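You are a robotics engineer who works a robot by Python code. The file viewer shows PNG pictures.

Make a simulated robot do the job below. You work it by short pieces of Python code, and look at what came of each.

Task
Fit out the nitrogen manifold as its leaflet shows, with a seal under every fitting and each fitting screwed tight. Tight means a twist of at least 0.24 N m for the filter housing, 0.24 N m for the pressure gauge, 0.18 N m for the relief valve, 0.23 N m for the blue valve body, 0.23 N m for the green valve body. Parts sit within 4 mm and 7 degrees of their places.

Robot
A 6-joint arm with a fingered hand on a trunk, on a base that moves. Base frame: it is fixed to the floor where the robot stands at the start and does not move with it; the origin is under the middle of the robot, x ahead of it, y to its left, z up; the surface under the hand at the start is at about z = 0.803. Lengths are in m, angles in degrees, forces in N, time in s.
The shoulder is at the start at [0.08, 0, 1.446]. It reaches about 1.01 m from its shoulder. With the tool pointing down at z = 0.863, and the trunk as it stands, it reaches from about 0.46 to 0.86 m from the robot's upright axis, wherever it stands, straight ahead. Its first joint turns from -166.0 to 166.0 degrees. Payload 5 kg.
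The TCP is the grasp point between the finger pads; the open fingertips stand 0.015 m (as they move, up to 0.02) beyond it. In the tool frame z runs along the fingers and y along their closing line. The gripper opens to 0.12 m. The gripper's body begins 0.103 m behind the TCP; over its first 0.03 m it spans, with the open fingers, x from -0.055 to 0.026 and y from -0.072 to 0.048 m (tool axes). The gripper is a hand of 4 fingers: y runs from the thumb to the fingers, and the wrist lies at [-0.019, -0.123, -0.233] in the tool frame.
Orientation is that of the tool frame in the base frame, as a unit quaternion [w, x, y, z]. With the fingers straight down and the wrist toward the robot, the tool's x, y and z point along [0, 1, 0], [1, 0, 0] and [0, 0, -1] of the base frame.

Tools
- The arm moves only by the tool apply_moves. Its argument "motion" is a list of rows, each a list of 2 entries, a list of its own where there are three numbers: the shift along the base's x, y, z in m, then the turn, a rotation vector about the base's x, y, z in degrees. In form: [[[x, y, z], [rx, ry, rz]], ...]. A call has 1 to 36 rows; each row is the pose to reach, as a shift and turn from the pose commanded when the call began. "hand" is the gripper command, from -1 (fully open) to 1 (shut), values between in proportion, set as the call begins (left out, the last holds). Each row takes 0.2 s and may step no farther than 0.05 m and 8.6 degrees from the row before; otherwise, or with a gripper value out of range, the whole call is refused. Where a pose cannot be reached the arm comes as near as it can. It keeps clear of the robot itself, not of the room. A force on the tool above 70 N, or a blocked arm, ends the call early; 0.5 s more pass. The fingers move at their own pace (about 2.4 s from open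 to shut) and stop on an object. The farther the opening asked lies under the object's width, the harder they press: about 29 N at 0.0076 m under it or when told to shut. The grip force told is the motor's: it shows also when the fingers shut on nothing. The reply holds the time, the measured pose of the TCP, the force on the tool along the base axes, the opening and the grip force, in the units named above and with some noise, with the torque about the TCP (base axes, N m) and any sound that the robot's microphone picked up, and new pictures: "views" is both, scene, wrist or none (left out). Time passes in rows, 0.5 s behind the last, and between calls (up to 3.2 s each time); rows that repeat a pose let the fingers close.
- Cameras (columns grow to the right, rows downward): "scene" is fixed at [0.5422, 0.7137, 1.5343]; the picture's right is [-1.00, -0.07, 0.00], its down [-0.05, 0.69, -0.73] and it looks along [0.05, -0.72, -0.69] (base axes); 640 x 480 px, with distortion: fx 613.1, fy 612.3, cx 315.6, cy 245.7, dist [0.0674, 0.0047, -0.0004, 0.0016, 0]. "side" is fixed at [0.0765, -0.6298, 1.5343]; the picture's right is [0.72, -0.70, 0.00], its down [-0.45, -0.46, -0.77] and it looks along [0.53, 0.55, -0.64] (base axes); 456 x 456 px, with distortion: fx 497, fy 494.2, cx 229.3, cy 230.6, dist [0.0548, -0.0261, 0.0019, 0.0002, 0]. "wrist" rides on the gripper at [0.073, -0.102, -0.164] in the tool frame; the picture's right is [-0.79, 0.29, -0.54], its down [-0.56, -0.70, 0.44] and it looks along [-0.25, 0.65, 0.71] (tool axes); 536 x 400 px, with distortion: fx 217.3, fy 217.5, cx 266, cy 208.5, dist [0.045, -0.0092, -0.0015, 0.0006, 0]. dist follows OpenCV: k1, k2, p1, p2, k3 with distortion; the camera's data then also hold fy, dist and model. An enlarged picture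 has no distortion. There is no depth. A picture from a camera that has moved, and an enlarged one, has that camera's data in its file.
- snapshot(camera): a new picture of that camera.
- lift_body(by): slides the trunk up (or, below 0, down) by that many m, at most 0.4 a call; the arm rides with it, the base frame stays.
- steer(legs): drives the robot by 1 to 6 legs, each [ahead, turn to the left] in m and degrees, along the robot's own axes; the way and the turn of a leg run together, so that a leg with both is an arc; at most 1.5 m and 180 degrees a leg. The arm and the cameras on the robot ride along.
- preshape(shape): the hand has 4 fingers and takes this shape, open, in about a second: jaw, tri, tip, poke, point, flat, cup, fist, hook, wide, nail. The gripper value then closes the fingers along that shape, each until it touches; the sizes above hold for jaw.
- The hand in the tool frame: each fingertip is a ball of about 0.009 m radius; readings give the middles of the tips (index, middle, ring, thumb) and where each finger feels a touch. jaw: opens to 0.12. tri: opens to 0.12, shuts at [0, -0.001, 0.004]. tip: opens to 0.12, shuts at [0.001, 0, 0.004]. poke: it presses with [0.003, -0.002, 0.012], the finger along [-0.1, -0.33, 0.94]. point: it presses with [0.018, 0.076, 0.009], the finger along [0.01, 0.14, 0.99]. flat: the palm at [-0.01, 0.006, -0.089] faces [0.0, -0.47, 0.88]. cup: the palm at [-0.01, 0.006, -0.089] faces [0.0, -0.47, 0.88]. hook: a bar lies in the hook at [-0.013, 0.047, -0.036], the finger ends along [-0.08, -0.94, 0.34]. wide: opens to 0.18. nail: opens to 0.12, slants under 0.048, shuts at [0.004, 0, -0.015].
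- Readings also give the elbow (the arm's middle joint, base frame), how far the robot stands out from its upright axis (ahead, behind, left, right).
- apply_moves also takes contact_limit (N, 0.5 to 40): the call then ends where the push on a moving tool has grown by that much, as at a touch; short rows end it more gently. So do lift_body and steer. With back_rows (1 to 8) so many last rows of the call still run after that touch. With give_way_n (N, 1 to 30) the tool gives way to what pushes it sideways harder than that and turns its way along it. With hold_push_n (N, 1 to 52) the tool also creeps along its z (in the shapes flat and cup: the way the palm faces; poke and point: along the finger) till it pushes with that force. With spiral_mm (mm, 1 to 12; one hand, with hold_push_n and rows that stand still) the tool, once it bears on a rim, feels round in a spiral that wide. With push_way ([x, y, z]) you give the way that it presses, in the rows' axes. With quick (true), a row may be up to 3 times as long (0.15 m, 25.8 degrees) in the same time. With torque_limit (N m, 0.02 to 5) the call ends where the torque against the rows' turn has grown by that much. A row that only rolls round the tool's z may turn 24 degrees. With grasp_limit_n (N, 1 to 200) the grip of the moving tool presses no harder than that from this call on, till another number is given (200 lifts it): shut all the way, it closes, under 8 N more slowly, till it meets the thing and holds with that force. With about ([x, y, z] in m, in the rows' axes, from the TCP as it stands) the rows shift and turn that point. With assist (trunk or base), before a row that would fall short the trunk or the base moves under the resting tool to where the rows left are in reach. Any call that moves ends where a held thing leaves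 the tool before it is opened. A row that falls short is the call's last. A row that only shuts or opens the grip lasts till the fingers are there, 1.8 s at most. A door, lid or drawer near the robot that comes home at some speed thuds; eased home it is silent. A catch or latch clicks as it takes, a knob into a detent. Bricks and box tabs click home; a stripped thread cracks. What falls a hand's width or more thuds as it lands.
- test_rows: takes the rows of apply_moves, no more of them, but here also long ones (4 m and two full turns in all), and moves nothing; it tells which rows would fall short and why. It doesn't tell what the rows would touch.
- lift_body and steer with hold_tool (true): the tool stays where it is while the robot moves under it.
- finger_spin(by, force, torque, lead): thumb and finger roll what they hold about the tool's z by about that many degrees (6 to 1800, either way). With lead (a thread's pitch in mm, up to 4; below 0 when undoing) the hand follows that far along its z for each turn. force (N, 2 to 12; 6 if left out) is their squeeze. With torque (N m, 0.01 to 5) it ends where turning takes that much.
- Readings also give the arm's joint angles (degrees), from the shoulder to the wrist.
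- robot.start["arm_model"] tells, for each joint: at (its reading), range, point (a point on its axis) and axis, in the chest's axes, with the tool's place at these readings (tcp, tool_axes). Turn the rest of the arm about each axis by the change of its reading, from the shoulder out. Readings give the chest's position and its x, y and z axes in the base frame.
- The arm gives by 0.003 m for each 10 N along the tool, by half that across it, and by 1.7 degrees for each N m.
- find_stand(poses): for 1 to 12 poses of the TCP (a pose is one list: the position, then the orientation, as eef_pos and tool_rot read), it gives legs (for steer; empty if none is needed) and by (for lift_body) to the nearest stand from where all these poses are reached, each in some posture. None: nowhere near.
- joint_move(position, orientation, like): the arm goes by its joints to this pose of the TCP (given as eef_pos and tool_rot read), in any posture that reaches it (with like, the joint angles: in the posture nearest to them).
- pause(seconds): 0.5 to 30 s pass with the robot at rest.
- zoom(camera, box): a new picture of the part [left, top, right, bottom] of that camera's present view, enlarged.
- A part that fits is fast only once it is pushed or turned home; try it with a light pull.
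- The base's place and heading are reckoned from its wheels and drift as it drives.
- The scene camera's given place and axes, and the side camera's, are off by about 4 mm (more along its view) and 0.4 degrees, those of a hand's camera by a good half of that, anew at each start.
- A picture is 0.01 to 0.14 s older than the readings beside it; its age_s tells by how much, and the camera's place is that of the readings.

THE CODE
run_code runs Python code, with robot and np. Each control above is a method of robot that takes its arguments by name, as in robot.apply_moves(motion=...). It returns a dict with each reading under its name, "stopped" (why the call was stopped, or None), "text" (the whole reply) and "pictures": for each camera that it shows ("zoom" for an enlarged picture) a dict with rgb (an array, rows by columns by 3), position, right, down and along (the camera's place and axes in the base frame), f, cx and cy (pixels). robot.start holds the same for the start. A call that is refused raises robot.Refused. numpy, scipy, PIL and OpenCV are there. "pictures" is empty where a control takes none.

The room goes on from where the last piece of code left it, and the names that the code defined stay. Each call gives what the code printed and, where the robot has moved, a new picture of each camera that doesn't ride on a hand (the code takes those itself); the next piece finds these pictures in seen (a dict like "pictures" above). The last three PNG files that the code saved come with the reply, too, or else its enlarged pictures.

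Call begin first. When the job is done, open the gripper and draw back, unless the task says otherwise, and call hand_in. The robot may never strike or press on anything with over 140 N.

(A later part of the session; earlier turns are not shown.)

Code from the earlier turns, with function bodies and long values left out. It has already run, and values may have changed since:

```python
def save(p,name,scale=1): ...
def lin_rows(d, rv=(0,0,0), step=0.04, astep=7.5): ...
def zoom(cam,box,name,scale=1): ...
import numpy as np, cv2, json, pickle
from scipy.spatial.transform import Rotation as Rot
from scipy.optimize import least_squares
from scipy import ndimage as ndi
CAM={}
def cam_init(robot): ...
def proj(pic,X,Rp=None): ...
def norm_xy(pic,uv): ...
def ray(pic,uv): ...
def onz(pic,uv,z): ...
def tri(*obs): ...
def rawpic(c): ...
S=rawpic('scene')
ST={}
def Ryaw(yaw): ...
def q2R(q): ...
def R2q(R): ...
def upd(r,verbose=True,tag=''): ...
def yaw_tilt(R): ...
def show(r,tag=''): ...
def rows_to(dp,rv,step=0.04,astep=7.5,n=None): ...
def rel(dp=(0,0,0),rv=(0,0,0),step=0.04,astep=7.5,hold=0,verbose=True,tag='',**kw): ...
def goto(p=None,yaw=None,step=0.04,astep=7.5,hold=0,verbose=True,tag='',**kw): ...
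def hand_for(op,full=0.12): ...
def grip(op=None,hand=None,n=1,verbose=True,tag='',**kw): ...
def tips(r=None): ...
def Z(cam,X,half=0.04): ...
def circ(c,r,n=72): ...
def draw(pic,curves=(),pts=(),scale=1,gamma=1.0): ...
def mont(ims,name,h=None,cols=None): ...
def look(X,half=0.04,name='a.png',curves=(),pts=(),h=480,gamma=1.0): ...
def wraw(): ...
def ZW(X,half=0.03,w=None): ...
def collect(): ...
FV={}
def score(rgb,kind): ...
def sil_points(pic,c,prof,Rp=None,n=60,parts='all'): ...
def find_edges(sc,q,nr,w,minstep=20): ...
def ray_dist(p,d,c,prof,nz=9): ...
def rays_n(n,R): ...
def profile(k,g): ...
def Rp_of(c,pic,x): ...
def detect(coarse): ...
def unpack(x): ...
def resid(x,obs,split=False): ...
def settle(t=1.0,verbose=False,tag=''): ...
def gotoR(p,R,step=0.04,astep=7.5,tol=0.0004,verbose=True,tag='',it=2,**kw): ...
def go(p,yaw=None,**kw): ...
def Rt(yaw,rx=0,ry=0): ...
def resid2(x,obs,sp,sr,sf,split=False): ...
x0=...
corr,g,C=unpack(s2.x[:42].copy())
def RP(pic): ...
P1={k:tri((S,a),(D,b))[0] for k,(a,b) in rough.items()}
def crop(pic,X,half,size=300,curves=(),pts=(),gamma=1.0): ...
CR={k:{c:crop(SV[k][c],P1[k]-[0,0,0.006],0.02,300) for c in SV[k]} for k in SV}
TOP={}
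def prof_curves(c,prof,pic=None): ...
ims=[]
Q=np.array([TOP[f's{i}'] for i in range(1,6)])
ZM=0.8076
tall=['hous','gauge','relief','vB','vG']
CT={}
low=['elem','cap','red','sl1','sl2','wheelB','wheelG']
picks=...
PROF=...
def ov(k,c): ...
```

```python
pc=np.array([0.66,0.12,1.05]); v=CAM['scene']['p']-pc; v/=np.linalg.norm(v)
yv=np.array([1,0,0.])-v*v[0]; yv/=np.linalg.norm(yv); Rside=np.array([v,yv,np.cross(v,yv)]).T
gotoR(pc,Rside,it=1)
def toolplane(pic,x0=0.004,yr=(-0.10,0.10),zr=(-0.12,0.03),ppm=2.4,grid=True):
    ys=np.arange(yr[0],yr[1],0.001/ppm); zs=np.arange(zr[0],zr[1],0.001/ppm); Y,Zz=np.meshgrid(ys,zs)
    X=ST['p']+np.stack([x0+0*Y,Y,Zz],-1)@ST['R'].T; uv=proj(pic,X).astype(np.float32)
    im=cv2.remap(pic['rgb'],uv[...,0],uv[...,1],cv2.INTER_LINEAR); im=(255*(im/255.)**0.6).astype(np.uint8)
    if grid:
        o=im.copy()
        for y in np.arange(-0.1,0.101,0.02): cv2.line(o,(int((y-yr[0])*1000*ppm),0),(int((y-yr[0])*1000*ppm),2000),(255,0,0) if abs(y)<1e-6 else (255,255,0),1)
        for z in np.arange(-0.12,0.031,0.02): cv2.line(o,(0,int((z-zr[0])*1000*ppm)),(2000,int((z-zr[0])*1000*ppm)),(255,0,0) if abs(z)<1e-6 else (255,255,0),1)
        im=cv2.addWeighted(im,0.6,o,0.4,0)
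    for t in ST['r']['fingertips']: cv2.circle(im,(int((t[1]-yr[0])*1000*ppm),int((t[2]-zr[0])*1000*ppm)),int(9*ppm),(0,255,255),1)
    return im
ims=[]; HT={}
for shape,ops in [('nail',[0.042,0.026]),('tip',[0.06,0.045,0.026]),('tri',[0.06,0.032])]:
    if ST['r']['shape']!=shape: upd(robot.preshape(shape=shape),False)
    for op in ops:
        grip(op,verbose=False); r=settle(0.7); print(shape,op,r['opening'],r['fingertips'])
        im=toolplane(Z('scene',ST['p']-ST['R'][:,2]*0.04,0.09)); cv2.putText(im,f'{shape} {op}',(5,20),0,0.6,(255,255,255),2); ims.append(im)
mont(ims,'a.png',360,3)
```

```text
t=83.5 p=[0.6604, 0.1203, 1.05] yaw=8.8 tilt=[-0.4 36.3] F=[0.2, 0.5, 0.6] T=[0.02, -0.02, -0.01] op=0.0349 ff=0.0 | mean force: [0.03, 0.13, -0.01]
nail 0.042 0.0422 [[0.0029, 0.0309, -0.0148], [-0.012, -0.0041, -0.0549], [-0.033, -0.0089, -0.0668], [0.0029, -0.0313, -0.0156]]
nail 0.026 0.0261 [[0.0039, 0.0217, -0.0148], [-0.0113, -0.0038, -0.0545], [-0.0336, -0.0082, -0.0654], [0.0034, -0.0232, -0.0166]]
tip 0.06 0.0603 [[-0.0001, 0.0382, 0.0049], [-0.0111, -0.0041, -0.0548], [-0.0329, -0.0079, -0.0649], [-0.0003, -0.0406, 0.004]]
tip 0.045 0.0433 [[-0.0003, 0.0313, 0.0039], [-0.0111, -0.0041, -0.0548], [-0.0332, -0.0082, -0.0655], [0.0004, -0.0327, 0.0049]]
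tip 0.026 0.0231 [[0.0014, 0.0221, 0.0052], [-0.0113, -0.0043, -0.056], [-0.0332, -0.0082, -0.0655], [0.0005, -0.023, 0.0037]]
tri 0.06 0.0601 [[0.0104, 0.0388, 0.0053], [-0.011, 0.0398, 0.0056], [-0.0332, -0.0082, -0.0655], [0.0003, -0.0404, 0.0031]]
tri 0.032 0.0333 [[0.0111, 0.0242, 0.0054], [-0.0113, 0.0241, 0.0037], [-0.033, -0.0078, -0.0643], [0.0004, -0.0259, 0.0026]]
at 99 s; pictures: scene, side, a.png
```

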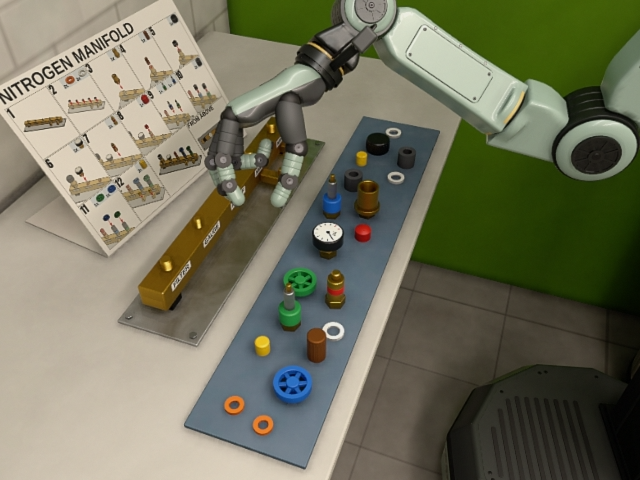

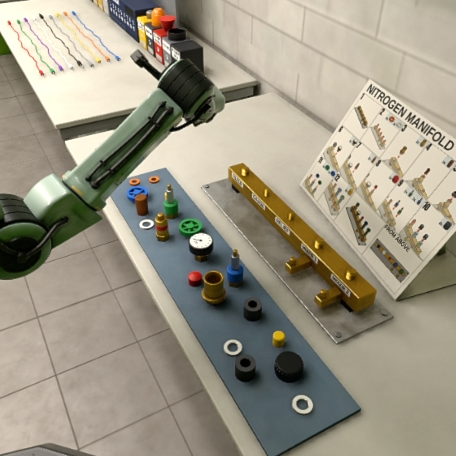

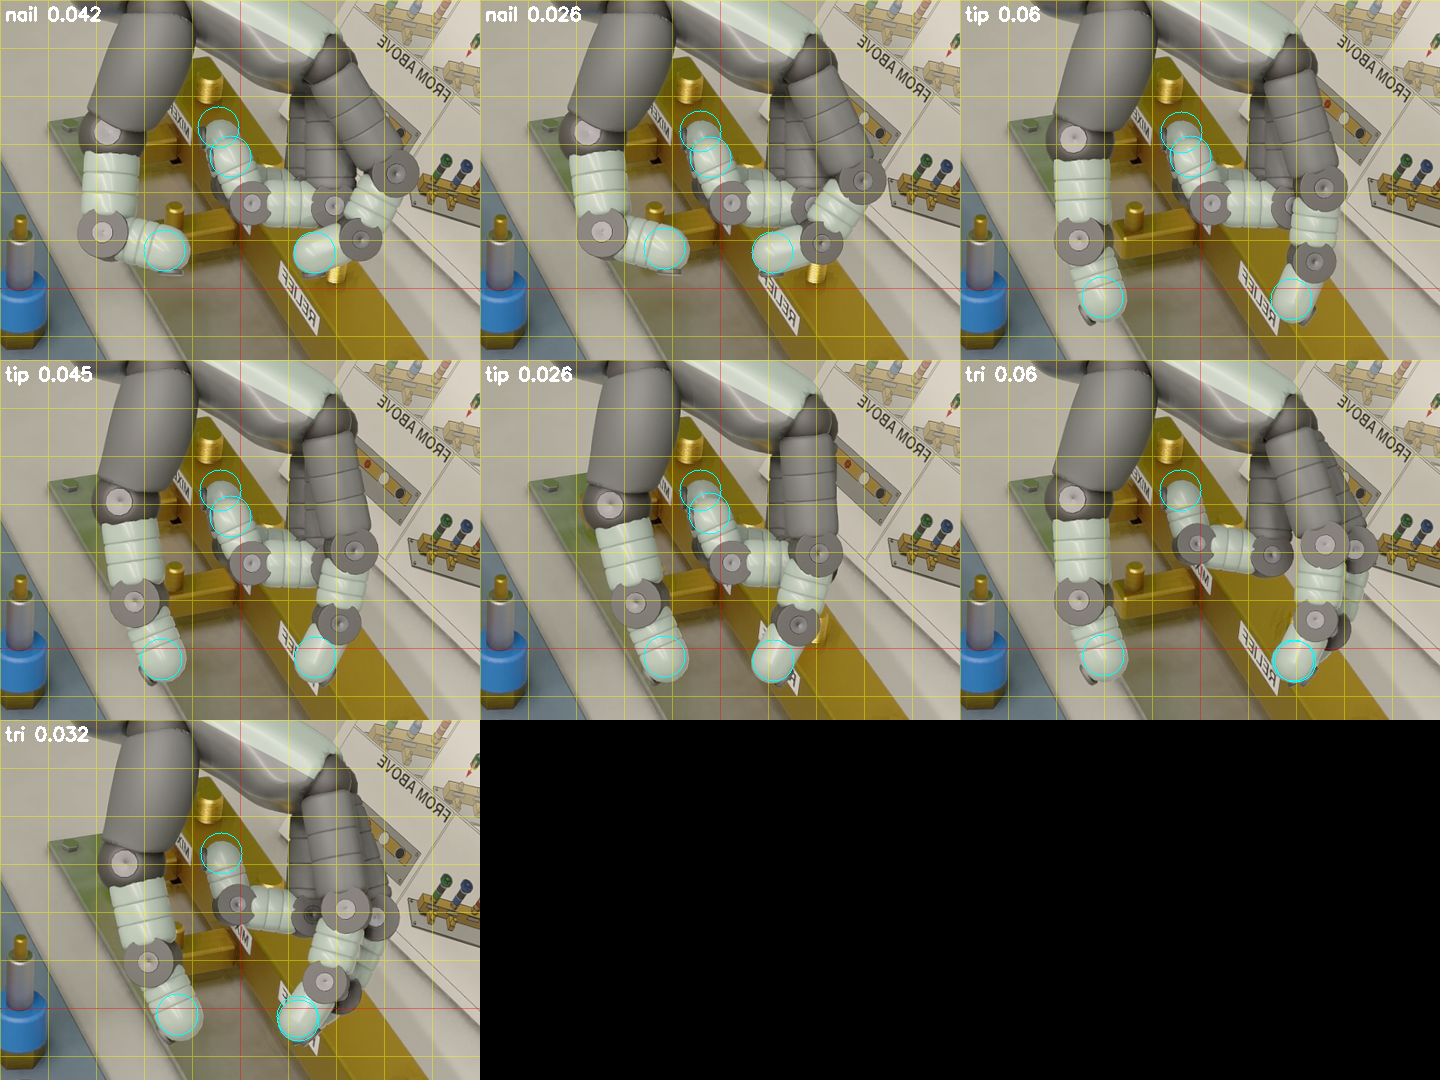

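```python
lib5=r'''
def hand_caps(shape,op):
    h=op/2+0.0095; ch=[]
    mid=[((-0.012,-0.004,-0.055),.009),((-0.013,0.005,-0.035),.010),((-0.013,0.039,-0.035),.011),((-0.013,0.035,-0.093),.012)]
    rng=[((-0.033,-0.009,-0.066),.009),((-0.035,-0.002,-0.044),.010),((-0.036,0.029,-0.039),.011),((-0.036,0.033,-0.09),.012)]
    if shape=='nail':
        ch.append([((0.003,-h,-0.016),.0095),((0.003,-h-0.026,-0.0235),.012),((0,-0.055,-0.065),.014),((-0.005,-0.04,-0.12),.022)])
        ch.append([((0.003,h,-0.015),.009),((0.003,h+0.02,-0.02),.010),((0.005,h+0.035,-0.047),.011),((0.01,0.038,-0.093),.012)])
        ch+=[mid,rng]
    else:
        ch.append([((0,-h,0.004),.0095),((0,-h-0.011,-0.019),.012),((0,-max(0.048,h+0.013),-0.06),.014),((-0.005,-0.04,-0.12),.022)])
        fing=lambda x,xb:[((x,h,0.005),.009),((x,h+0.01,-0.01),.010),(((x+xb)/2,h+0.019,-0.04),.011),((xb,0.038,-0.093),.012)]
        if shape=='tip': ch+=[fing(0,0.01),mid,rng]
        if shape=='tri': ch+=[fing(0.011,0.01),fing(-0.011,-0.013),rng]
        if shape=='jaw': ch+=[fing(0.008,0.01),fing(-0.014,-0.013),fing(-0.036,-0.036)]
    ch.append([((0.0,-0.04,-0.125),.025),((0.0,0.03,-0.11),.02)]); ch.append([((-0.035,-0.04,-0.125),.025),((-0.035,0.03,-0.11),.02)])
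    ch.append([((0.073,-0.102,-0.17),.03),((-0.019,-0.10,-0.2),.045)])
    P=[];Rr=[]
    for c in ch:
        for (a,ra),(b,rb) in zip(c[:-1],c[1:]):
            for t in np.linspace(0,1,9): P.append(np.array(a)*(1-t)+np.array(b)*t); Rr.append(ra*(1-t)+rb*t)
    return np.array(P),np.array(Rr)
def clearance(shape,op,p,R,skip=()):
    P,Rr=hand_caps(shape,op); X=np.array(p)+P@R.T; best=(9,None)
    for k,(c,z0) in WORLD.items():
        if k in skip: continue
        for (h,r) in CYL[k]:
            dr=np.hypot(X[:,0]-c[0],X[:,1]-c[1])-r; dz=X[:,2]-(z0+h)
            d=np.where((dr>0)&(dz>0),np.hypot(dr,dz),np.maximum(dr,dz))-Rr
            if d.min()<best[0]: best=(float(d.min()),k)
    # leaflet plane
    n=np.array([-0.909*0.879,0.416*0.879,0.477]); d=(X-np.array([0.772,-0.384,0.805]))@n-Rr
    if d.min()<best[0]: best=(float(d.min()),'leaflet')
    # bar
    u=np.array([-0.2743,-0.9616]); w=np.array([0.9616,-0.2743]); q=X[:,:2]-TOP['s3'][:2]
    dd=np.stack([np.abs(q@u)-0.255,np.abs(q@w)-0.021,X[:,2]-0.8615],-1); d=np.linalg.norm(np.clip(dd,0,None),axis=1)+np.minimum(dd.max(1),0)-Rr
    if 'bar' not in skip and d.min()<best[0]: best=(float(d.min()),'bar')
    return best
def tcp_for(c,z,yaw,off=(0,0)):
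    """TCP place that puts the tool point (off x, off y) over c"""
    o=Ryaw(yaw)@np.array([off[0],off[1],0]); return np.array([c[0]-o[0],c[1]-o[1],z])
def scan(k,shape,op,z,yaws=range(-130,131,10),c=None,skip=None):
    c=WORLD[k][0] if c is None else c; off=(0.003,0) if shape=='nail' else (0,0)
    print(k,shape,' '.join(f"{y}:{1000*clearance(shape,op,tcp_for(c,z,y,off),Ryaw(y),skip or (k,))[0]:.0f}" for y in yaws))
'''
open('lib5.py','w').write(lib5); exec(lib5)
CYL={'or1':[(.0053,.0128)],'wh1':[(.0053,.016)],'y1':[(.022,.0105)],'hous':[(.021,.0225),(.062,.0185)],'gauge':[(.048,.0255)],'relief':[(.012,.016),(.055,.013),(.0665,.007)],
'vB':[(.038,.0165),(.074,.008),(.088,.004)],'elem':[(.048,.0135)],'cap':[(.026,.024)],'red':[(.021,.014)],'sl1':[(.03,.017)],'wheelB':[(.018,.026)]}
for a,b in [('or2','or1'),('wh2','wh1'),('wh3','wh1'),('y2','y1'),('vG','vB'),('sl2','sl1'),('wheelG','wheelB')]: CYL[a]=CYL[b]
WORLD={k:((C[k] if k in C else TOP[k][:2]).copy(),ZM) for k in CYL}
ZB=0.8615
for k in ['or1','or2','wh1','wh2','wh3']: scan(k,'nail',0.036 if k[0]=='o' else 0.042,ZM-0.0055)
for k in ['wh1','wh2']: scan(k,'tip',0.042,ZM+0.0145)
gotoR([0.66,0.15,1.02],Ryaw(0),it=1)
```

```text
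or1 nail -130:7 -120:8 -110:6 -100:6 -90:7 -80:11 -70:9 -60:3 -50:-1 -40:-2 -30:-3 -20:-2 -10:0 0:1 10:-6 20:-10 30:-9 40:-4 50:3 60:12 70:21 80:22 90:21 100:16 110:10 120:4 130:-1
or2 nail -130:-13 -120:-14 -110:-13 -100:-10 -90:-2 -80:1 -70:4 -60:4 -50:-1 -40:-3 -30:-3 -20:-2 -10:0 0:6 10:12 20:6 30:-3 40:-12 50:-13 60:-14 70:-13 80:-12 90:-5 100:4 110:9 120:3 130:-1
wh1 nail -130:-14 -120:-22 -110:-19 -100:-15 -90:-23 -80:-13 -70:-6 -60:-5 -50:-8 -40:-13 -30:-12 -20:-15 -10:-19 0:-14 10:-3 20:-2 30:-6 40:-9 50:-12 60:-21 70:-18 80:-17 90:-21 100:-15 110:-19 120:-22 130:-18
wh2 nail -130:-11 -120:-20 -110:-23 -100:-16 -90:-11 -80:-11 -70:-8 -60:-7 -50:-7 -40:-7 -30:-5 -20:-3 -10:-2 0:-0 10:1 20:-2 30:2 40:-3 50:-13 60:-21 70:-25 80:-18 90:-8 100:0 110:8 120:13 130:9
wh3 nail -130:-20 -120:-21 -110:-20 -100:-12 -90:-2 -80:7 -70:16 -60:24 -50:29 -40:35 -30:40 -20:35 -10:30 0:24 10:17 20:7 30:-3 40:-12 50:-17 60:-18 70:-16 80:-10 90:-7 100:-5 110:-3 120:-3 130:-3
wh1 tip -130:-14 -120:-19 -110:-18 -100:-12 -90:-12 -80:-6 -70:-5 -60:-3 -50:-6 -40:-10 -30:-8 -20:-4 -10:-5 0:-2 10:3 20:5 30:-1 40:-9 50:-15 60:-19 70:-15 80:-10 90:-10 100:-8 110:-6 120:-6 130:-6
wh2 tip -130:-8 -120:-12 -110:-13 -100:-11 -90:-5 -80:2 -70:9 -60:12 -50:12 -40:13 -30:14 -20:16 -10:18 0:19 10:16 20:12 30:5 40:-2 50:-8 60:-12 70:-13 80:-11 90:-6 100:0 110:7 120:14 130:21
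 t=102.1 p=[0.6605, 0.1506, 1.0204] yaw=0.2 tilt=[0. 0.] F=[0.0, 0.2, -0.5] T=[0.01, -0.01, 0.0] op=0.0333 ff=0.0 | mean force: [0.09, 0.09, 0.0]
at 102 s; pictures: scene, side
```

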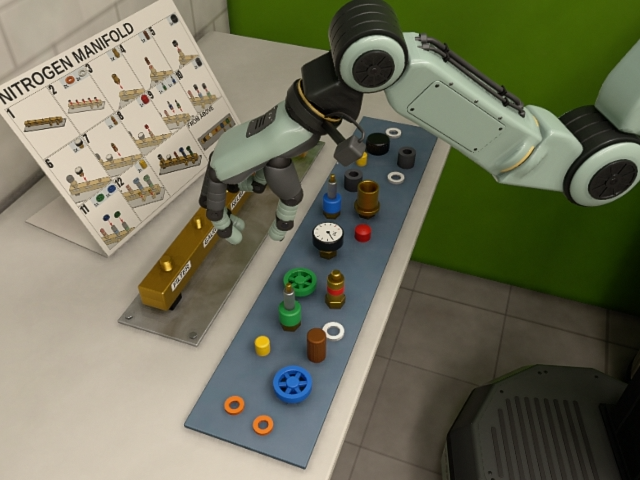

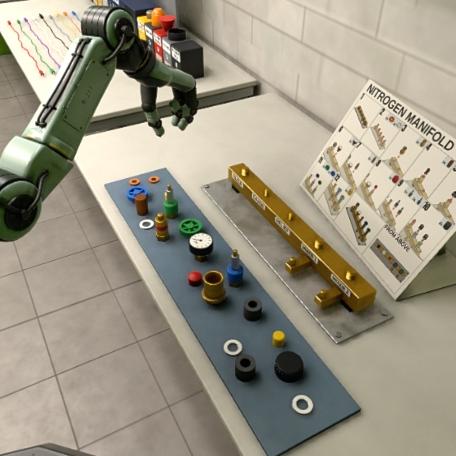

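```python
upd(robot.preshape(shape='nail'),False); grip(0.042,verbose=False); settle(0.5)
def tipmid(r=None):
    r=r or ST['r']; t=np.array(r['fingertips']); 
    if r['shape']=='tri': return ((t[0]+t[1])/2+t[3])/2
    return (t[0]+t[3])/2
def tipmid_w(): return ST['p']+ST['R']@tipmid()
def over(c,z,yaw,it=3,tol=0.0004,**kw):
    return go(tcp_for(c,z,yaw,tipmid()[:2]),yaw,it=it,tol=tol,**kw)
over(WORLD['wh3'][0],0.96,-30,it=1)
over(WORLD['wh3'][0],0.85,-30,it=1)
over(WORLD['wh3'][0],ZM+0.008,-30,step=0.01)
print(tipmid_w(),WORLD['wh3'][0],ST['r']['joint angles'])
def look3(X,half=0.04,name='a.png',curves=(),pts=(),size=440,gamma=0.75,cams=('scene','side','wrist')):
    out={}
    for c in cams:
        p=ZW(X,half) if c=='wrist' else Z(c,X,half)
        if p is not None: out[c]=crop(p,X,half,size)
    if name: mont([draw(p,curves,pts,gamma=gamma) for p in out.values()],name,size)
    return out
L=look3(np.r_[WORLD['wh3'][0],ZM+0.01],0.045,curves=[circ(np.r_[WORLD['wh3'][0],ZM+0.0053],0.016,30)],pts=tips()[[0,3]])
```

```text
t=110.2 p=[0.4634, -0.403, 0.9585] yaw=-30.0 tilt=[0.2 0.1] F=[0.5, 0.0, 0.5] T=[-0.01, -0.04, 0.0] op=0.0418 ff=0.0 | mean force: [0.11, 0.1, 0.2]
 t=112.2 p=[0.4597, -0.4071, 0.8508] yaw=-30.2 tilt=[ 0.2 -0.1] F=[-1.0, -0.6, -0.8] T=[0.02, 0.01, 0.01] op=0.0418 ff=0.0 | mean force: [0.2, 0.16, -0.07]
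 t=117.4 p=[0.4619, -0.4041, 0.8155] yaw=-30.0 tilt=[ 0.1 -0.2] F=[-0.1, 0.1, -0.1] T=[0.0, -0.05, -0.05] op=0.0418 ff=0.1 | mean force: [0.13, -0.11, 0.03]
[ 0.46323224 -0.40148463  0.83104373] [ 0.46348065 -0.40176179] [53.4, 9.4, 0.0, 86.7, 15.6, -62.2, -26.5]
at 117 s; pictures: scene, side, a.png
```

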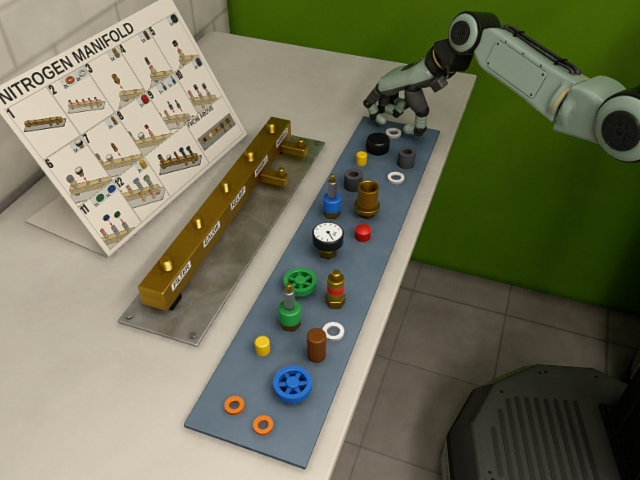

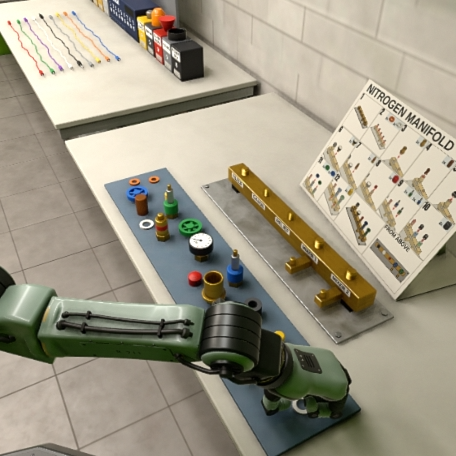

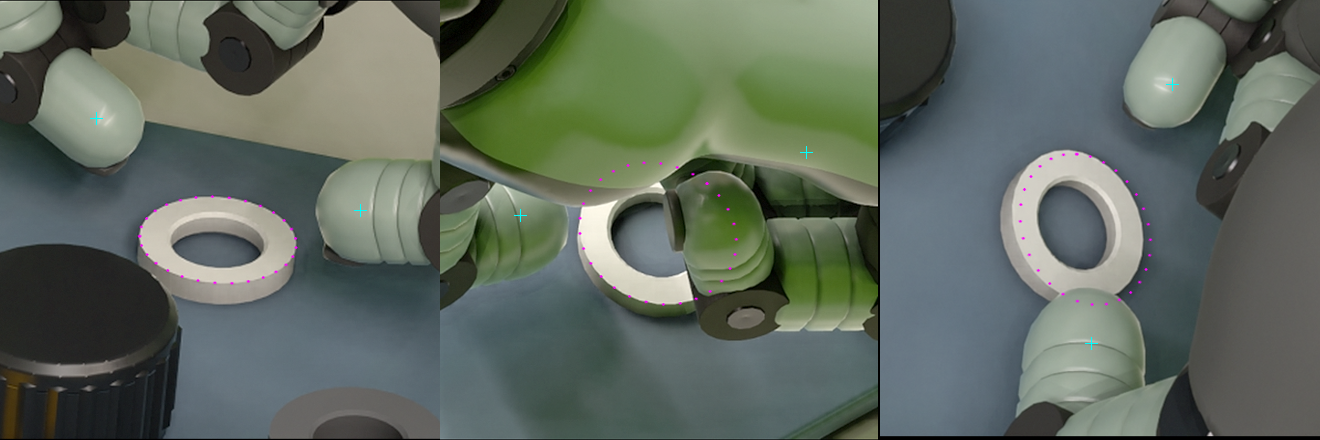

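```python
go([None,None,ZM-0.0015],-30,step=0.005,it=1)
r=upd(robot.apply_moves(motion=[[[0,0,0],[0,0,0]]]*10,hold_push_n=3))
print(r['text']); print(tips().round(4))
L=look3(np.r_[WORLD['wh3'][0],ZM+0.01],0.04,curves=[circ(np.r_[WORLD['wh3'][0],ZM+0.0053],0.016,30)],pts=tips()[[0,3]],size=500)
```

```text
t=119.2 p=[0.4621, -0.4045, 0.8061] yaw=-30.0 tilt=[ 0.1 -0.2] F=[0.5, 0.2, 0.5] T=[-0.01, -0.01, -0.02] op=0.0418 ff=0.1 | mean force: [-0.08, 0.34, 0.12]
 t=121.3 p=[0.4628, -0.404, 0.8021] yaw=-30.2 tilt=[ 0.4 -0.3] F=[-0.2, -0.3, 3.4] T=[-0.03, -0.12, 0.0] op=0.0416 ff=0.1 | mean force: [-0.05, -0.42, 1.82] | touch: [[0.0067, 0.0241, -0.0051], -, -, -] | joints allow a turn about the tool's z of: [140.0, -90.0]
time_s: 121.3
eef_pos: [0.4628, -0.404, 0.8021]
tool_rot: [0.004, 0.867, 0.499, 0.002]
contact_force: [-0.2, -0.3, 3.4]
mean force: [-0.05, -0.42, 1.82]
wrist_torque: [-0.03, -0.12, 0.0]
opening: 0.0416
finger_force: 0.1
shape: nail
fingertips: [[0.0027, 0.0305, -0.0151], [-0.0103, -0.0051, -0.0547], [-0.033, -0.0078, -0.0643], [0.0031, -0.0307, -0.016]]
touch: [[0.0067, 0.0241, -0.0051], -, -, -]
joint angles: [53.5, 9.4, 0.0, 84.5, 16.1, -59.8, -27.3]
elbow: [0.139, -0.0849, 1.0471]
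joints allow a turn about the tool's z of: [140.0, -90.0]
trunk travel left (down, up): [-0.725, 0.115]
robot x, y, heading: [0.0008, 0.0033, 0.1]
stands out: [0.537, 0.296, 0.338, 0.473]
chest position: [-0.0007, 0.0005, 1.4456]
chest axes: [[1.0, 0.0, 0.0003], [0.0, 1.0, -0.0001], [-0.0003, 0.0001, 1.0]]
[[ 0.4904 -0.4169  0.8175]
 [ 0.4528 -0.4101  0.8568]
 [ 0.439  -0.4283  0.8663]
 [ 0.4377 -0.3858  0.8178]]
at 121 s; pictures: scene, side, a.png
```

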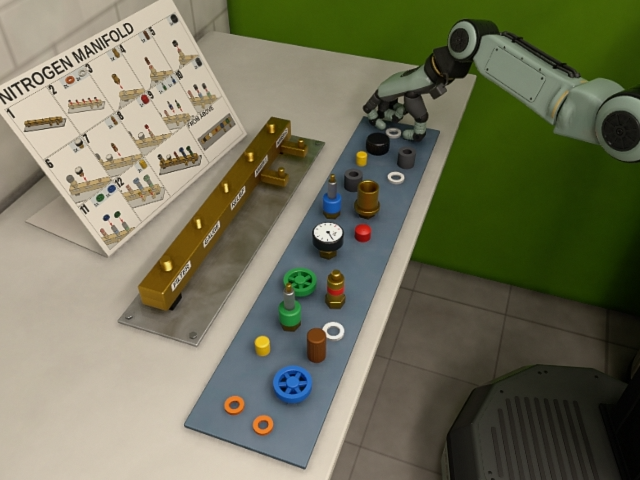

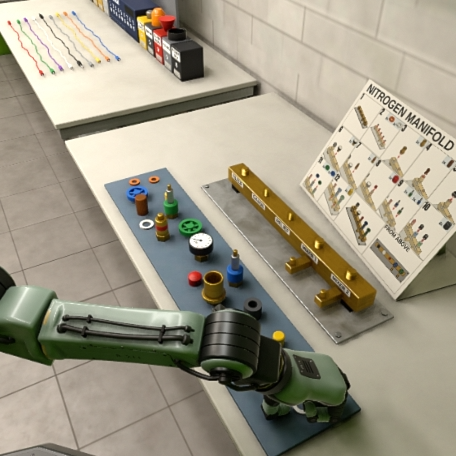

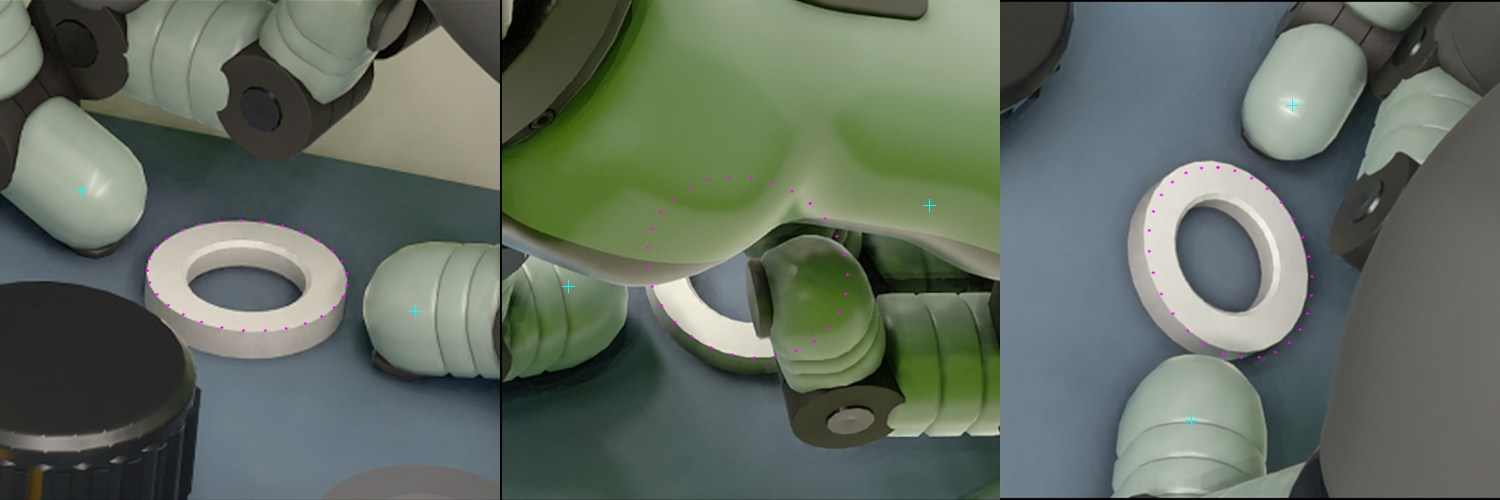

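```python
r=upd(robot.apply_moves(motion=[[[0,0,0],[0,0,0]]]*8,hand=1,grasp_limit_n=5,hold_push_n=3)); print(r['fingertips'])
r=rel([0,0,0.032],step=0.008); settle(0.7,True); print(ST['r']['fingertips'])
L=look3(tipmid_w()-[0,0,0.005],0.035,size=500)
```

```text
t=123.9 p=[0.463, -0.4036, 0.8024] yaw=-30.1 tilt=[ 0.1 -0.4] F=[-0.1, 0.2, 4.1] T=[0.03, 0.0, 0.03] op=0.0249 ff=5.3 | mean force: [-0.48, 0.0, 3.56] | touch: [[0.0032, 0.0156, -0.01], -, -, [0.0053, -0.0169, -0.0094]] | joints allow a turn about the tool's z of: [140.0, -90.0]
[[0.004, 0.0211, -0.0157], [-0.0104, -0.0029, -0.0675], [-0.0329, -0.0062, -0.0756], [0.0032, -0.0236, -0.0177]]
 t=125.2 p=[0.4612, -0.403, 0.8332] yaw=-30.1 tilt=[-0.3  0.2] F=[0.4, 0.1, 0.1] T=[-0.02, -0.02, 0.0] op=0.0244 ff=5.1 | touch: [[0.0026, 0.0156, -0.007], -, -, [0.0063, -0.0172, -0.008]] | joints allow a turn about the tool's z of: [160.0, -100.0]
 t=125.9 p=[0.4614, -0.403, 0.8332] yaw=-30.1 tilt=[-0.3  0.2] F=[0.0, 0.2, -0.1] T=[-0.01, 0.03, 0.0] op=0.0244 ff=5.0 | mean force: [0.06, -0.11, 0.08] | touch: [[0.0026, 0.0151, -0.0062], -, -, [0.0056, -0.0174, -0.0084]]
[[0.0046, 0.0208, -0.0145], [-0.0104, -0.0029, -0.0675], [-0.0329, -0.0062, -0.0756], [0.0032, -0.0236, -0.0177]]
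at 126 s; pictures: scene, side, a.png
```

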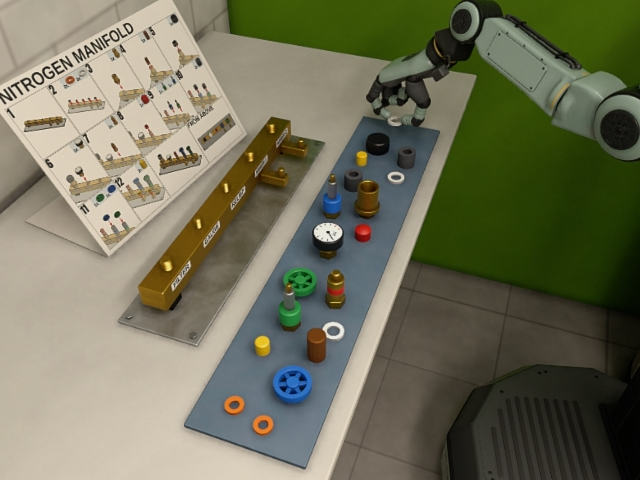

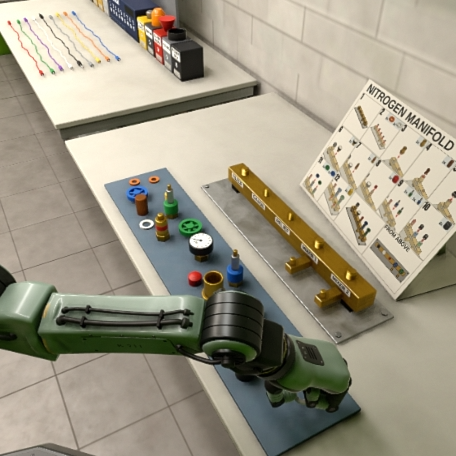

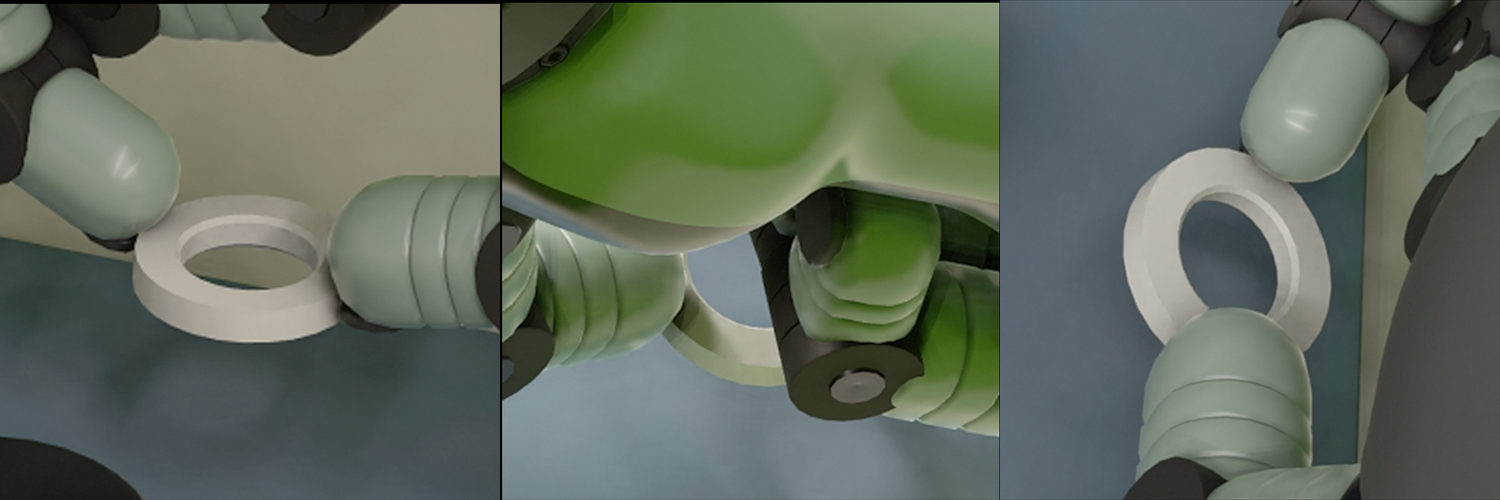

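```python
lib6=r'''
class Model:
    def __init__(s,poly,edges,sils):
        s.poly=np.array(poly,float)*0.001; s.edges=[np.array(e,float)*0.001 for e in edges]; s.sils=[np.array(e,float)*0.001 for e in sils]
        s.res=0.0001; im=np.zeros((1200,400),np.uint8)
        cv2.fillPoly(im,[np.round(s.poly/s.res+[0,100]).astype(np.int32)],1)
        im[:,0]=im[:,1]
        s.depth=ndi.distance_transform_edt(im)*s.res
    def inside(s,X,m=0.00025):
        r=np.hypot(X[...,0],X[...,1])/s.res; z=X[...,2]/s.res+100
        ok=(r<399)&(z>0)&(z<1199); o=np.zeros(r.shape,bool); o[ok]=s.depth[z[ok].astype(int),r[ok].astype(int)]>m; return o
    def points(s,camp,dens=0.0012):
        P=[];T=[]
        for r,z in s.edges:
            a=np.linspace(0,2*np.pi,max(16,int(2*np.pi*r/dens)),endpoint=False)
            P.append(np.c_[r*np.cos(a),r*np.sin(a),z+0*a]); T.append(np.c_[-np.sin(a),np.cos(a),0*a])
        a0=np.arctan2(camp[1],camp[0]); dd=np.hypot(camp[0],camp[1])
        for r,z0,z1 in s.sils:
            z=np.arange(z0+0.0006,z1-0.0003,dens*0.7)
            for sg in (-1,1):
                a=a0+sg*np.arccos(min(r/dd,1)); P.append(np.c_[r*np.cos(a)+0*z,r*np.sin(a)+0*z,z]); T.append(np.tile([0,0,1.],(len(z),1)))
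        P=np.vstack(P);T=np.vstack(T); d=camp-P; d/=np.linalg.norm(d,axis=1,keepdims=True)
        t=np.arange(0.0004,0.09,0.0004); vis=~s.inside(P[:,None,:]+t[None,:,None]*d[:,None,:]).any(1)
        return P[vis],T[vis]
def pose_R(x): return Rot.from_rotvec([x[3],x[4],0]).as_matrix()
def hand_spheres():
    r=ST['r']; sh=r['shape'] if r['shape'] in('nail','tip','tri','jaw') else 'jaw'
    t=np.array(r['fingertips']); P,Rr=hand_caps(sh,t[0][1]-t[3][1]-0.019)
    P=P+[0,(t[0][1]+t[3][1])/2,0]; m=P[:,2]>-0.135
    return ST['p']+P[m]@ST['R'].T,Rr[m]
def unoccluded(X,camp,sph,margin=0.0008):
    if sph is None: return np.ones(len(X),bool)
    C_,Rr=sph; d=camp-X; d/=np.linalg.norm(d,axis=1,keepdims=True)
    v=C_[None]-X[:,None]; t=np.clip(np.einsum('ijk,ik->ij',v,d),0,None)
    return ~(np.linalg.norm(v-t[...,None]*d[:,None],axis=2)<Rr[None]+margin).any(1)
def gradimg(pic,sig=1.0):
    if '_g' not in pic:
        a=np.sqrt(pic['rgb'].astype(np.float32)/255)*255
        pic['_g']=[np.stack([ndi.gaussian_filter(a[...,c],sig,order=o) for c in range(3)],0) for o in [(0,1),(1,0)]]
    return pic['_g']
def edge_resp(pic,uv,nr):
    gx,gy=gradimg(pic); co=[uv[...,1],uv[...,0]]; e=0
    for c in range(3): e=e+(ndi.map_coordinates(gx[c],co,order=1)*nr[...,0]+ndi.map_coordinates(gy[c],co,order=1)*nr[...,1])**2
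    return np.sqrt(e)
def contour(m,x,pic,sph):
    R,p=RP(pic); Rm=pose_R(x); P,T=m.points((p-x[:3])@Rm); X=x[:3]+P@Rm.T
    k=unoccluded(X,p,sph); P,T,X=P[k],T[k],X[k]
    uv=proj(pic,X); tg=proj(pic,X+1e-4*T@Rm.T)-uv; nr=np.c_[tg[:,1],-tg[:,0]]; nr/=np.linalg.norm(nr,axis=1,keepdims=True)+1e-12
    H,W=pic['rgb'].shape[:2]; k=(uv[:,0]>6)&(uv[:,0]<W-6)&(uv[:,1]>6)&(uv[:,1]<H-6)
    return P[k],X[k],uv[k],nr[k]
def fit(m,x0,pics,sph=None,prior=(0.003,0.003,0.003,8,8),coarse=0.003,ws=(1.5,1.0,0.7,0.5),wsig=0.0006):
    """pose [x,y,z,rx,ry] of a turned part; the wrist picture may shift by about wsig"""
    x0=np.array(x0,float); x=x0.copy(); sg=np.array(list(prior[:3])+list(np.radians(prior[3:]))); names=list(pics); sh={c:np.zeros(2) for c in names}
    ppm={c:pics[c]['f']/((x[:3]-RP(pics[c])[1])@RP(pics[c])[0][2])/1000 for c in names}
    for it,w in enumerate(ws):
        ob={}
        for c in names:
            pic=pics[c]; P,X,uv,nr=contour(m,x,pic,sph)
            if len(P)<8: continue
            s0=sh[c]*1000*ppm[c]
            if it==0 and coarse:
                rg=np.arange(-coarse*1000,coarse*1000+0.01,0.2)*ppm[c]; DX,DY=np.meshgrid(rg,rg); DD=np.stack([DX,DY],-1)
                e=np.sqrt(edge_resp(pic,uv[None,None]+DD[:,:,None,:],nr[None,None])).mean(-1); e=ndi.gaussian_filter(e,1.0); j=np.unravel_index(np.argmax(e),e.shape); s0=DD[j]
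            ts=np.arange(-w*ppm[c],w*ppm[c]+0.01,0.25); U=uv[:,None]+s0+ts[None,:,None]*nr[:,None]
            e=edge_resp(pic,U,nr[:,None]); j=np.argmax(e*np.exp(-0.5*(ts/(w*ppm[c]))**2),1); i=np.arange(len(P)); k=(j>0)&(j<len(ts)-1)&(e[i,j]>2.0)
            ob[c]=(P[k],U[i,j][k],nr[k],np.clip(e[i,j][k]/8,0.3,1))
        def res(v,split=False):
            o={}
            for c,(P,U,nr,wt) in ob.items():
                uv=proj(pics[c],v[:3]+P@pose_R(v).T)+(v[5:7]*1000*ppm[c] if c=='wrist' else 0)
                o[c]=np.sum((uv-U)*nr,1)/ppm[c]*(1 if split else wt/0.15)
            if split: return o
            return np.concatenate(list(o.values())+[3*(v[:5]-x0)/sg,3*v[5:7]/wsig])
        lossn=sum(len(o[0]) for o in ob.values())
        def loss(z):
            rho=np.vstack([np.log1p(z),1/(1+z),-1/(1+z)**2]); rho[0,lossn:]=z[lossn:]; rho[1,lossn:]=1; rho[2,lossn:]=0; return rho
        v=least_squares(res,np.r_[x,sh.get('wrist',np.zeros(2))],loss=loss,x_scale=[.001]*3+[.05]*2+[.001]*2).x; x=v[:5]
        if 'wrist' in sh: sh['wrist']=v[5:7]
    info={c:(len(r),round(float(np.median(np.abs(r))),2)) for c,r in res(v,True).items() if len(r)}
    if 'wrist' in sh: info['wsh']=(sh['wrist']*1000).round(1).tolist()
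    return x,info
def showfit(m,x,pics,sph,name='a.png',extra=(),info=None,gamma=0.75,size=None,pts=()):
    ims=[]
    for c,p in pics.items():
        X=contour(m,x,p,sph)[1]
        if c=='wrist' and info and 'wsh' in info:
            p=dict(p); k=p['f']/((x[:3]-RP(p)[1])@RP(p)[0][2])/1000; p['cx']+=info['wsh'][0]*k; p['cy']+=info['wsh'][1]*k
        ims.append(draw(p,([X[::2]] if len(X) else [])+list(extra),pts,gamma=gamma))
    if name: mont(ims,name,size)
    return ims
def fmt(x): return f"[{x[0]:.4f} {x[1]:.4f} {x[2]:.4f}] tilt {np.degrees(x[3:5]).round(1)}"
def to_tool(x): return (x[:3]-ST['p'])@ST['R'], pose_R(x)[:,2]@ST['R']
def from_tool(h):
    a=ST['R']@h[1]; return np.r_[ST['p']+ST['R']@h[0],-np.arcsin(a[1]),np.arcsin(a[0])]
'''
open('lib6.py','w').write(lib6); exec(lib6)
def ringM(ro,ri,h=5.3,ch=1.0): return Model([(ri+ch,0),(ro,0),(ro,h),(ri+ch,h),(ri,h-ch),(ri,ch)],[(ro,0),(ro,h),(ri+ch,h)],[(ro,0,h)])
M={'wh':ringM(15.9,9.5),'or':ringM(12.8,6.4)}
# check the models on the seals that lie on the mat
ims=[]
for k in ['wh2','or2']:
    pics={c:crop(FV[k][c],np.r_[C[k],ZM+0.003],0.022,330) for c in ['scene','side']}
    x,info=fit(M[k[:2]],np.r_[C[k],ZM,0,0],pics); print(k,fmt(x),info); ims+=showfit(M[k[:2]],x,pics,None,None)
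mont(ims,'b.png')
go([None,None,0.95],-30,it=1,step=0.02)
over(TOP['s5'],0.95,-16,it=1,step=0.03)
over(TOP['s5'],0.879-0.0055+0.006,-16,it=2,step=0.02)
x0=np.r_[tipmid_w()[:2],ST['p'][2]+0.0052,0,0]; sph=hand_spheres()
L=look3(x0[:3],0.03,None,size=440)
x,info=fit(M['wh'],x0,L,sph); print(fmt(x),info,to_tool(x),TOP['s5'])
showfit(M['wh'],x,L,sph,info=info,extra=[circ(TOP['s5'],0.0075,20)])
```

```text
wh2 [0.4609 -0.2470 0.8076] tilt [0.1 0.2] {'scene': (184, 0.07), 'side': (185, 0.09)}
or2 [0.6431 0.2966 0.8076] tilt [-0.3 -0.6] {'scene': (151, 0.09), 'side': (152, 0.1)}
 STOP t=127.2 p=[0.4637, -0.4027, 0.8962] yaw=-29.8 tilt=[-0.1 -0.3] F=[-0.3, -0.1, -0.1] T=[-0.01, -0.03, 0.0] op=0.0102 ff=0.1 | joints allow a turn about the tool's z of: [120.0, -150.0] | stopped in row 5: the held thing left the tool; the commanded pose is now the measured one
Traceback (most recent call last):
  File "code24", line 106, in <module>
    go([None,None,0.95],-30,it=1,step=0.02)
    ~~^^^^^^^^^^^^^^^^^^^^^^^^^^^^^^^^^^^^^
RuntimeError: move stopped: stopped in row 5: the held thing left the tool; the commanded pose is now the measured one
at 128 s; pictures: scene, side, b.png
```

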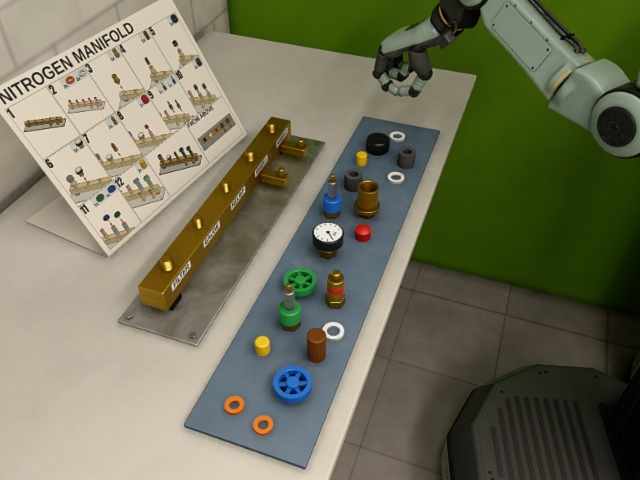

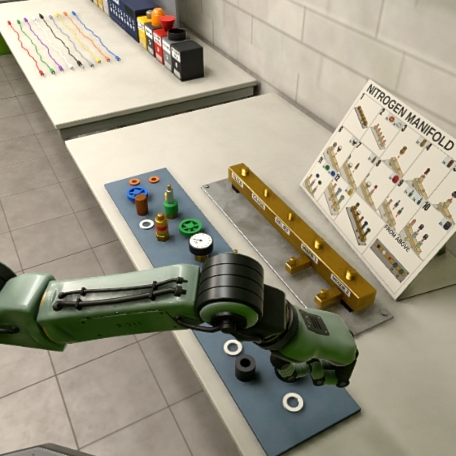

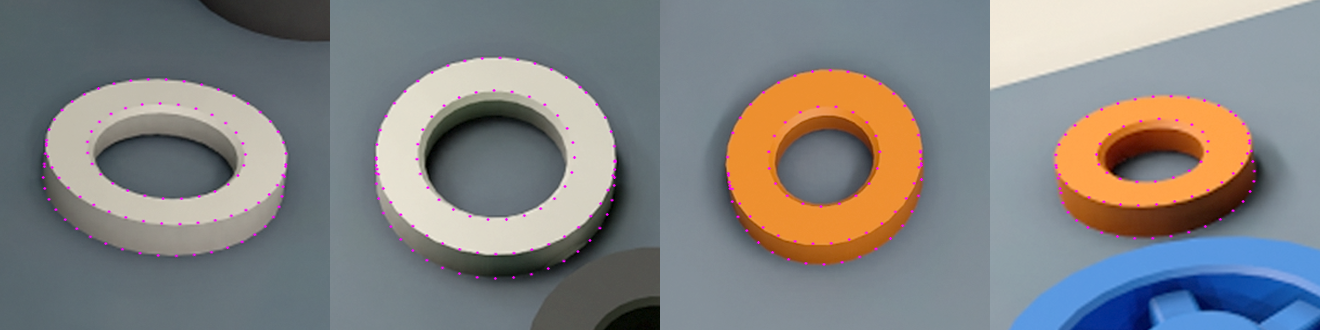

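```python
X=onz(S,(397,135.5),ZM+0.005); print(X)
upd(robot.preshape(shape='tip'),False); grip(0.044,verbose=False); settle(0.5)
def locate(k,m,guess,half=0.025,cams=('scene','side'),z=ZM,name='a.png',size=330,hz=0.003,prior=(0.005,0.005,0.0003,0.5,0.5),coarse=0.005):
    x0=np.r_[guess[:2],z,0,0]; sph=hand_spheres(); L=look3(x0[:3]+[0,0,hz],half,None,size=size,cams=cams)
    x,info=fit(m,x0,L,sph,prior=prior,coarse=coarse); print(k,fmt(x),info); showfit(m,x,L,sph,name,info=info)
    return x
x=locate('wh3',M['wh'],X,cams=('scene','side','wrist'),name='b.png'); WORLD['wh3']=(x[:2].copy(),ZM)
scan('wh3','tip',0.044,ZM+0.0145); scan('wh3','nail',0.042,ZM-0.0055)
```

```text
[ 0.45618582 -0.38944117  0.8126    ]
wh3 [0.4557 -0.3887 0.8075] tilt [-0. -0.] {'scene': (186, 0.08), 'side': (182, 0.08), 'wrist': (181, 0.1), 'wsh': [-1.8, -1.3]}
wh3 tip -130:-12 -120:-10 -110:-7 -100:-0 -90:6 -80:13 -70:20 -60:26 -50:31 -40:34 -30:28 -20:23 -10:17 0:10 10:2 20:-5 30:-10 40:-13 50:-13 60:-12 70:-6 80:0 90:7 100:15 110:16 120:17 130:18
wh3 nail -130:-21 -120:-21 -110:-12 -100:-3 -90:6 -80:7 -70:10 -60:16 -50:24 -40:33 -30:28 -20:23 -10:17 0:11 10:2 20:-8 30:-16 40:-21 50:-21 60:-18 70:-10 80:-7 90:-7 100:-3 110:-3 120:-3 130:-2
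at 132 s; pictures: scene, side, b.png
```

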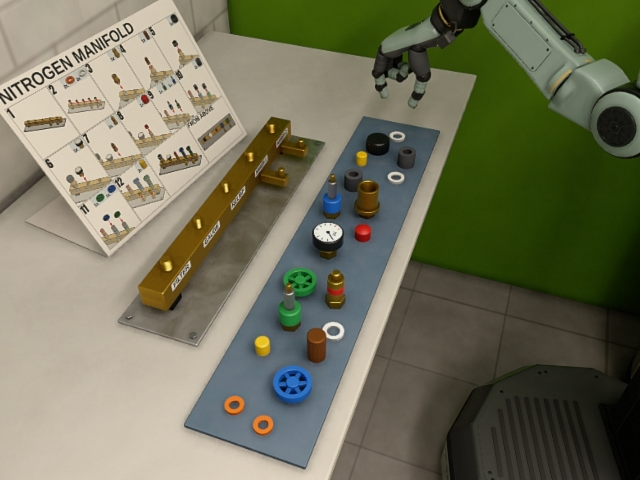

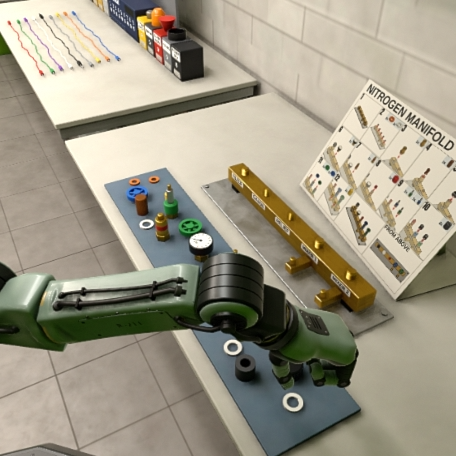

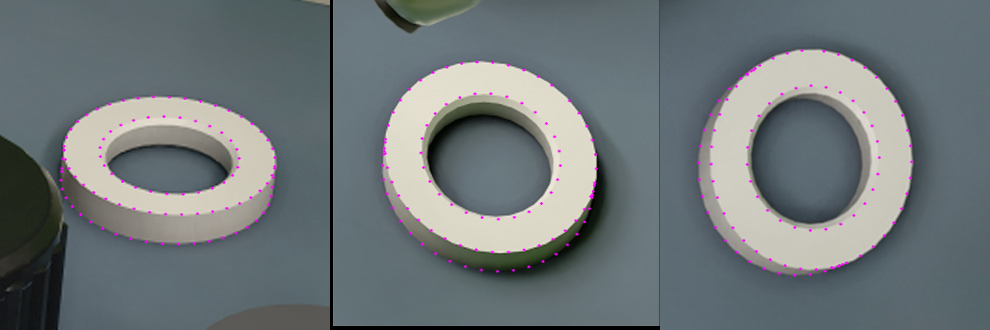

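```python
def wloc(m,c,z0,hz=0.003,half=0.03,name=None,size=400):
    """place of a standing part as the wrist camera sees it (in the arm's own readings)"""
    x0=np.r_[c[:2],z0,0,0]; sph=hand_spheres(); L=look3(x0[:3]+[0,0,hz],half,None,size=size,cams=('wrist',))
    x,info=fit(m,x0,L,sph,prior=(0.005,0.005,0.00005,0.1,0.1),coarse=0.004,wsig=1e-5)
    print('  wrist sees it off by',((x[:2]-np.array(c[:2]))*1000).round(1),info['wrist'])
    ST['wim']=showfit(m,x,L,sph,name)[0]
    return x[:2]
c=WORLD['wh3'][0]
over(c,ZM+0.0145+0.012,-40,it=2,step=0.02)
cw=wloc(M['wh'],c,ZM)
over(cw,ZM+0.0145+0.004,-40,it=3,step=0.005)
cw=wloc(M['wh'],c,ZM); print(cw,tipmid_w())
r=upd(robot.apply_moves(motion=[[[0,0,0],[0,0,0]]]*10,hold_push_n=3)); print(r['fingertips'])
cw=wloc(M['wh'],c,ZM); print(cw,tipmid_w())
L=look3(np.r_[c,ZM+0.01],0.04,size=450)
```

```text
t=135.9 p=[0.457, -0.3898, 0.8342] yaw=-39.9 tilt=[-0.3 -0.2] F=[-0.4, 0.3, 0.4] T=[-0.01, 0.02, 0.0] op=0.0449 ff=0.1 | mean force: [0.3, 0.16, -0.21]
  wrist sees it off by [0.8 1.2] (153, 0.11)
 t=140.7 p=[0.4567, -0.3893, 0.8271] yaw=-40.0 tilt=[0.1 0.2] F=[-1.0, 0.4, 0.2] T=[-0.04, -0.01, 0.0] op=0.0449 ff=0.1 | mean force: [0.02, -0.14, 0.06]
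  wrist sees it off by [-0.6  1.7] (154, 0.08)
[ 0.45513497 -0.38697322] [ 0.45648351 -0.38838616  0.8232522 ]
 t=143.1 p=[0.4567, -0.3887, 0.8248] yaw=-39.9 tilt=[ 0.2 -0.2] F=[-1.4, 0.7, 3.3] T=[-0.03, -0.11, 0.01] op=0.0425 ff=0.1 | mean force: [-0.01, 0.43, 2.9] | touch: [[0.0048, 0.0331, 0.0159], -, -, -] | joints allow a turn about the tool's z of: [150.0, -120.0]
[[-0.0001, 0.0307, 0.005], [-0.0106, -0.0033, -0.0556], [-0.0335, -0.0078, -0.0651], [-0.0002, -0.0325, 0.0027]]
  wrist sees it off by [-0.7 -0.3] (175, 0.09)
[ 0.45499915 -0.38901835] [ 0.4559272  -0.38824785  0.820946  ]
at 143 s; pictures: scene, side, a.png
```

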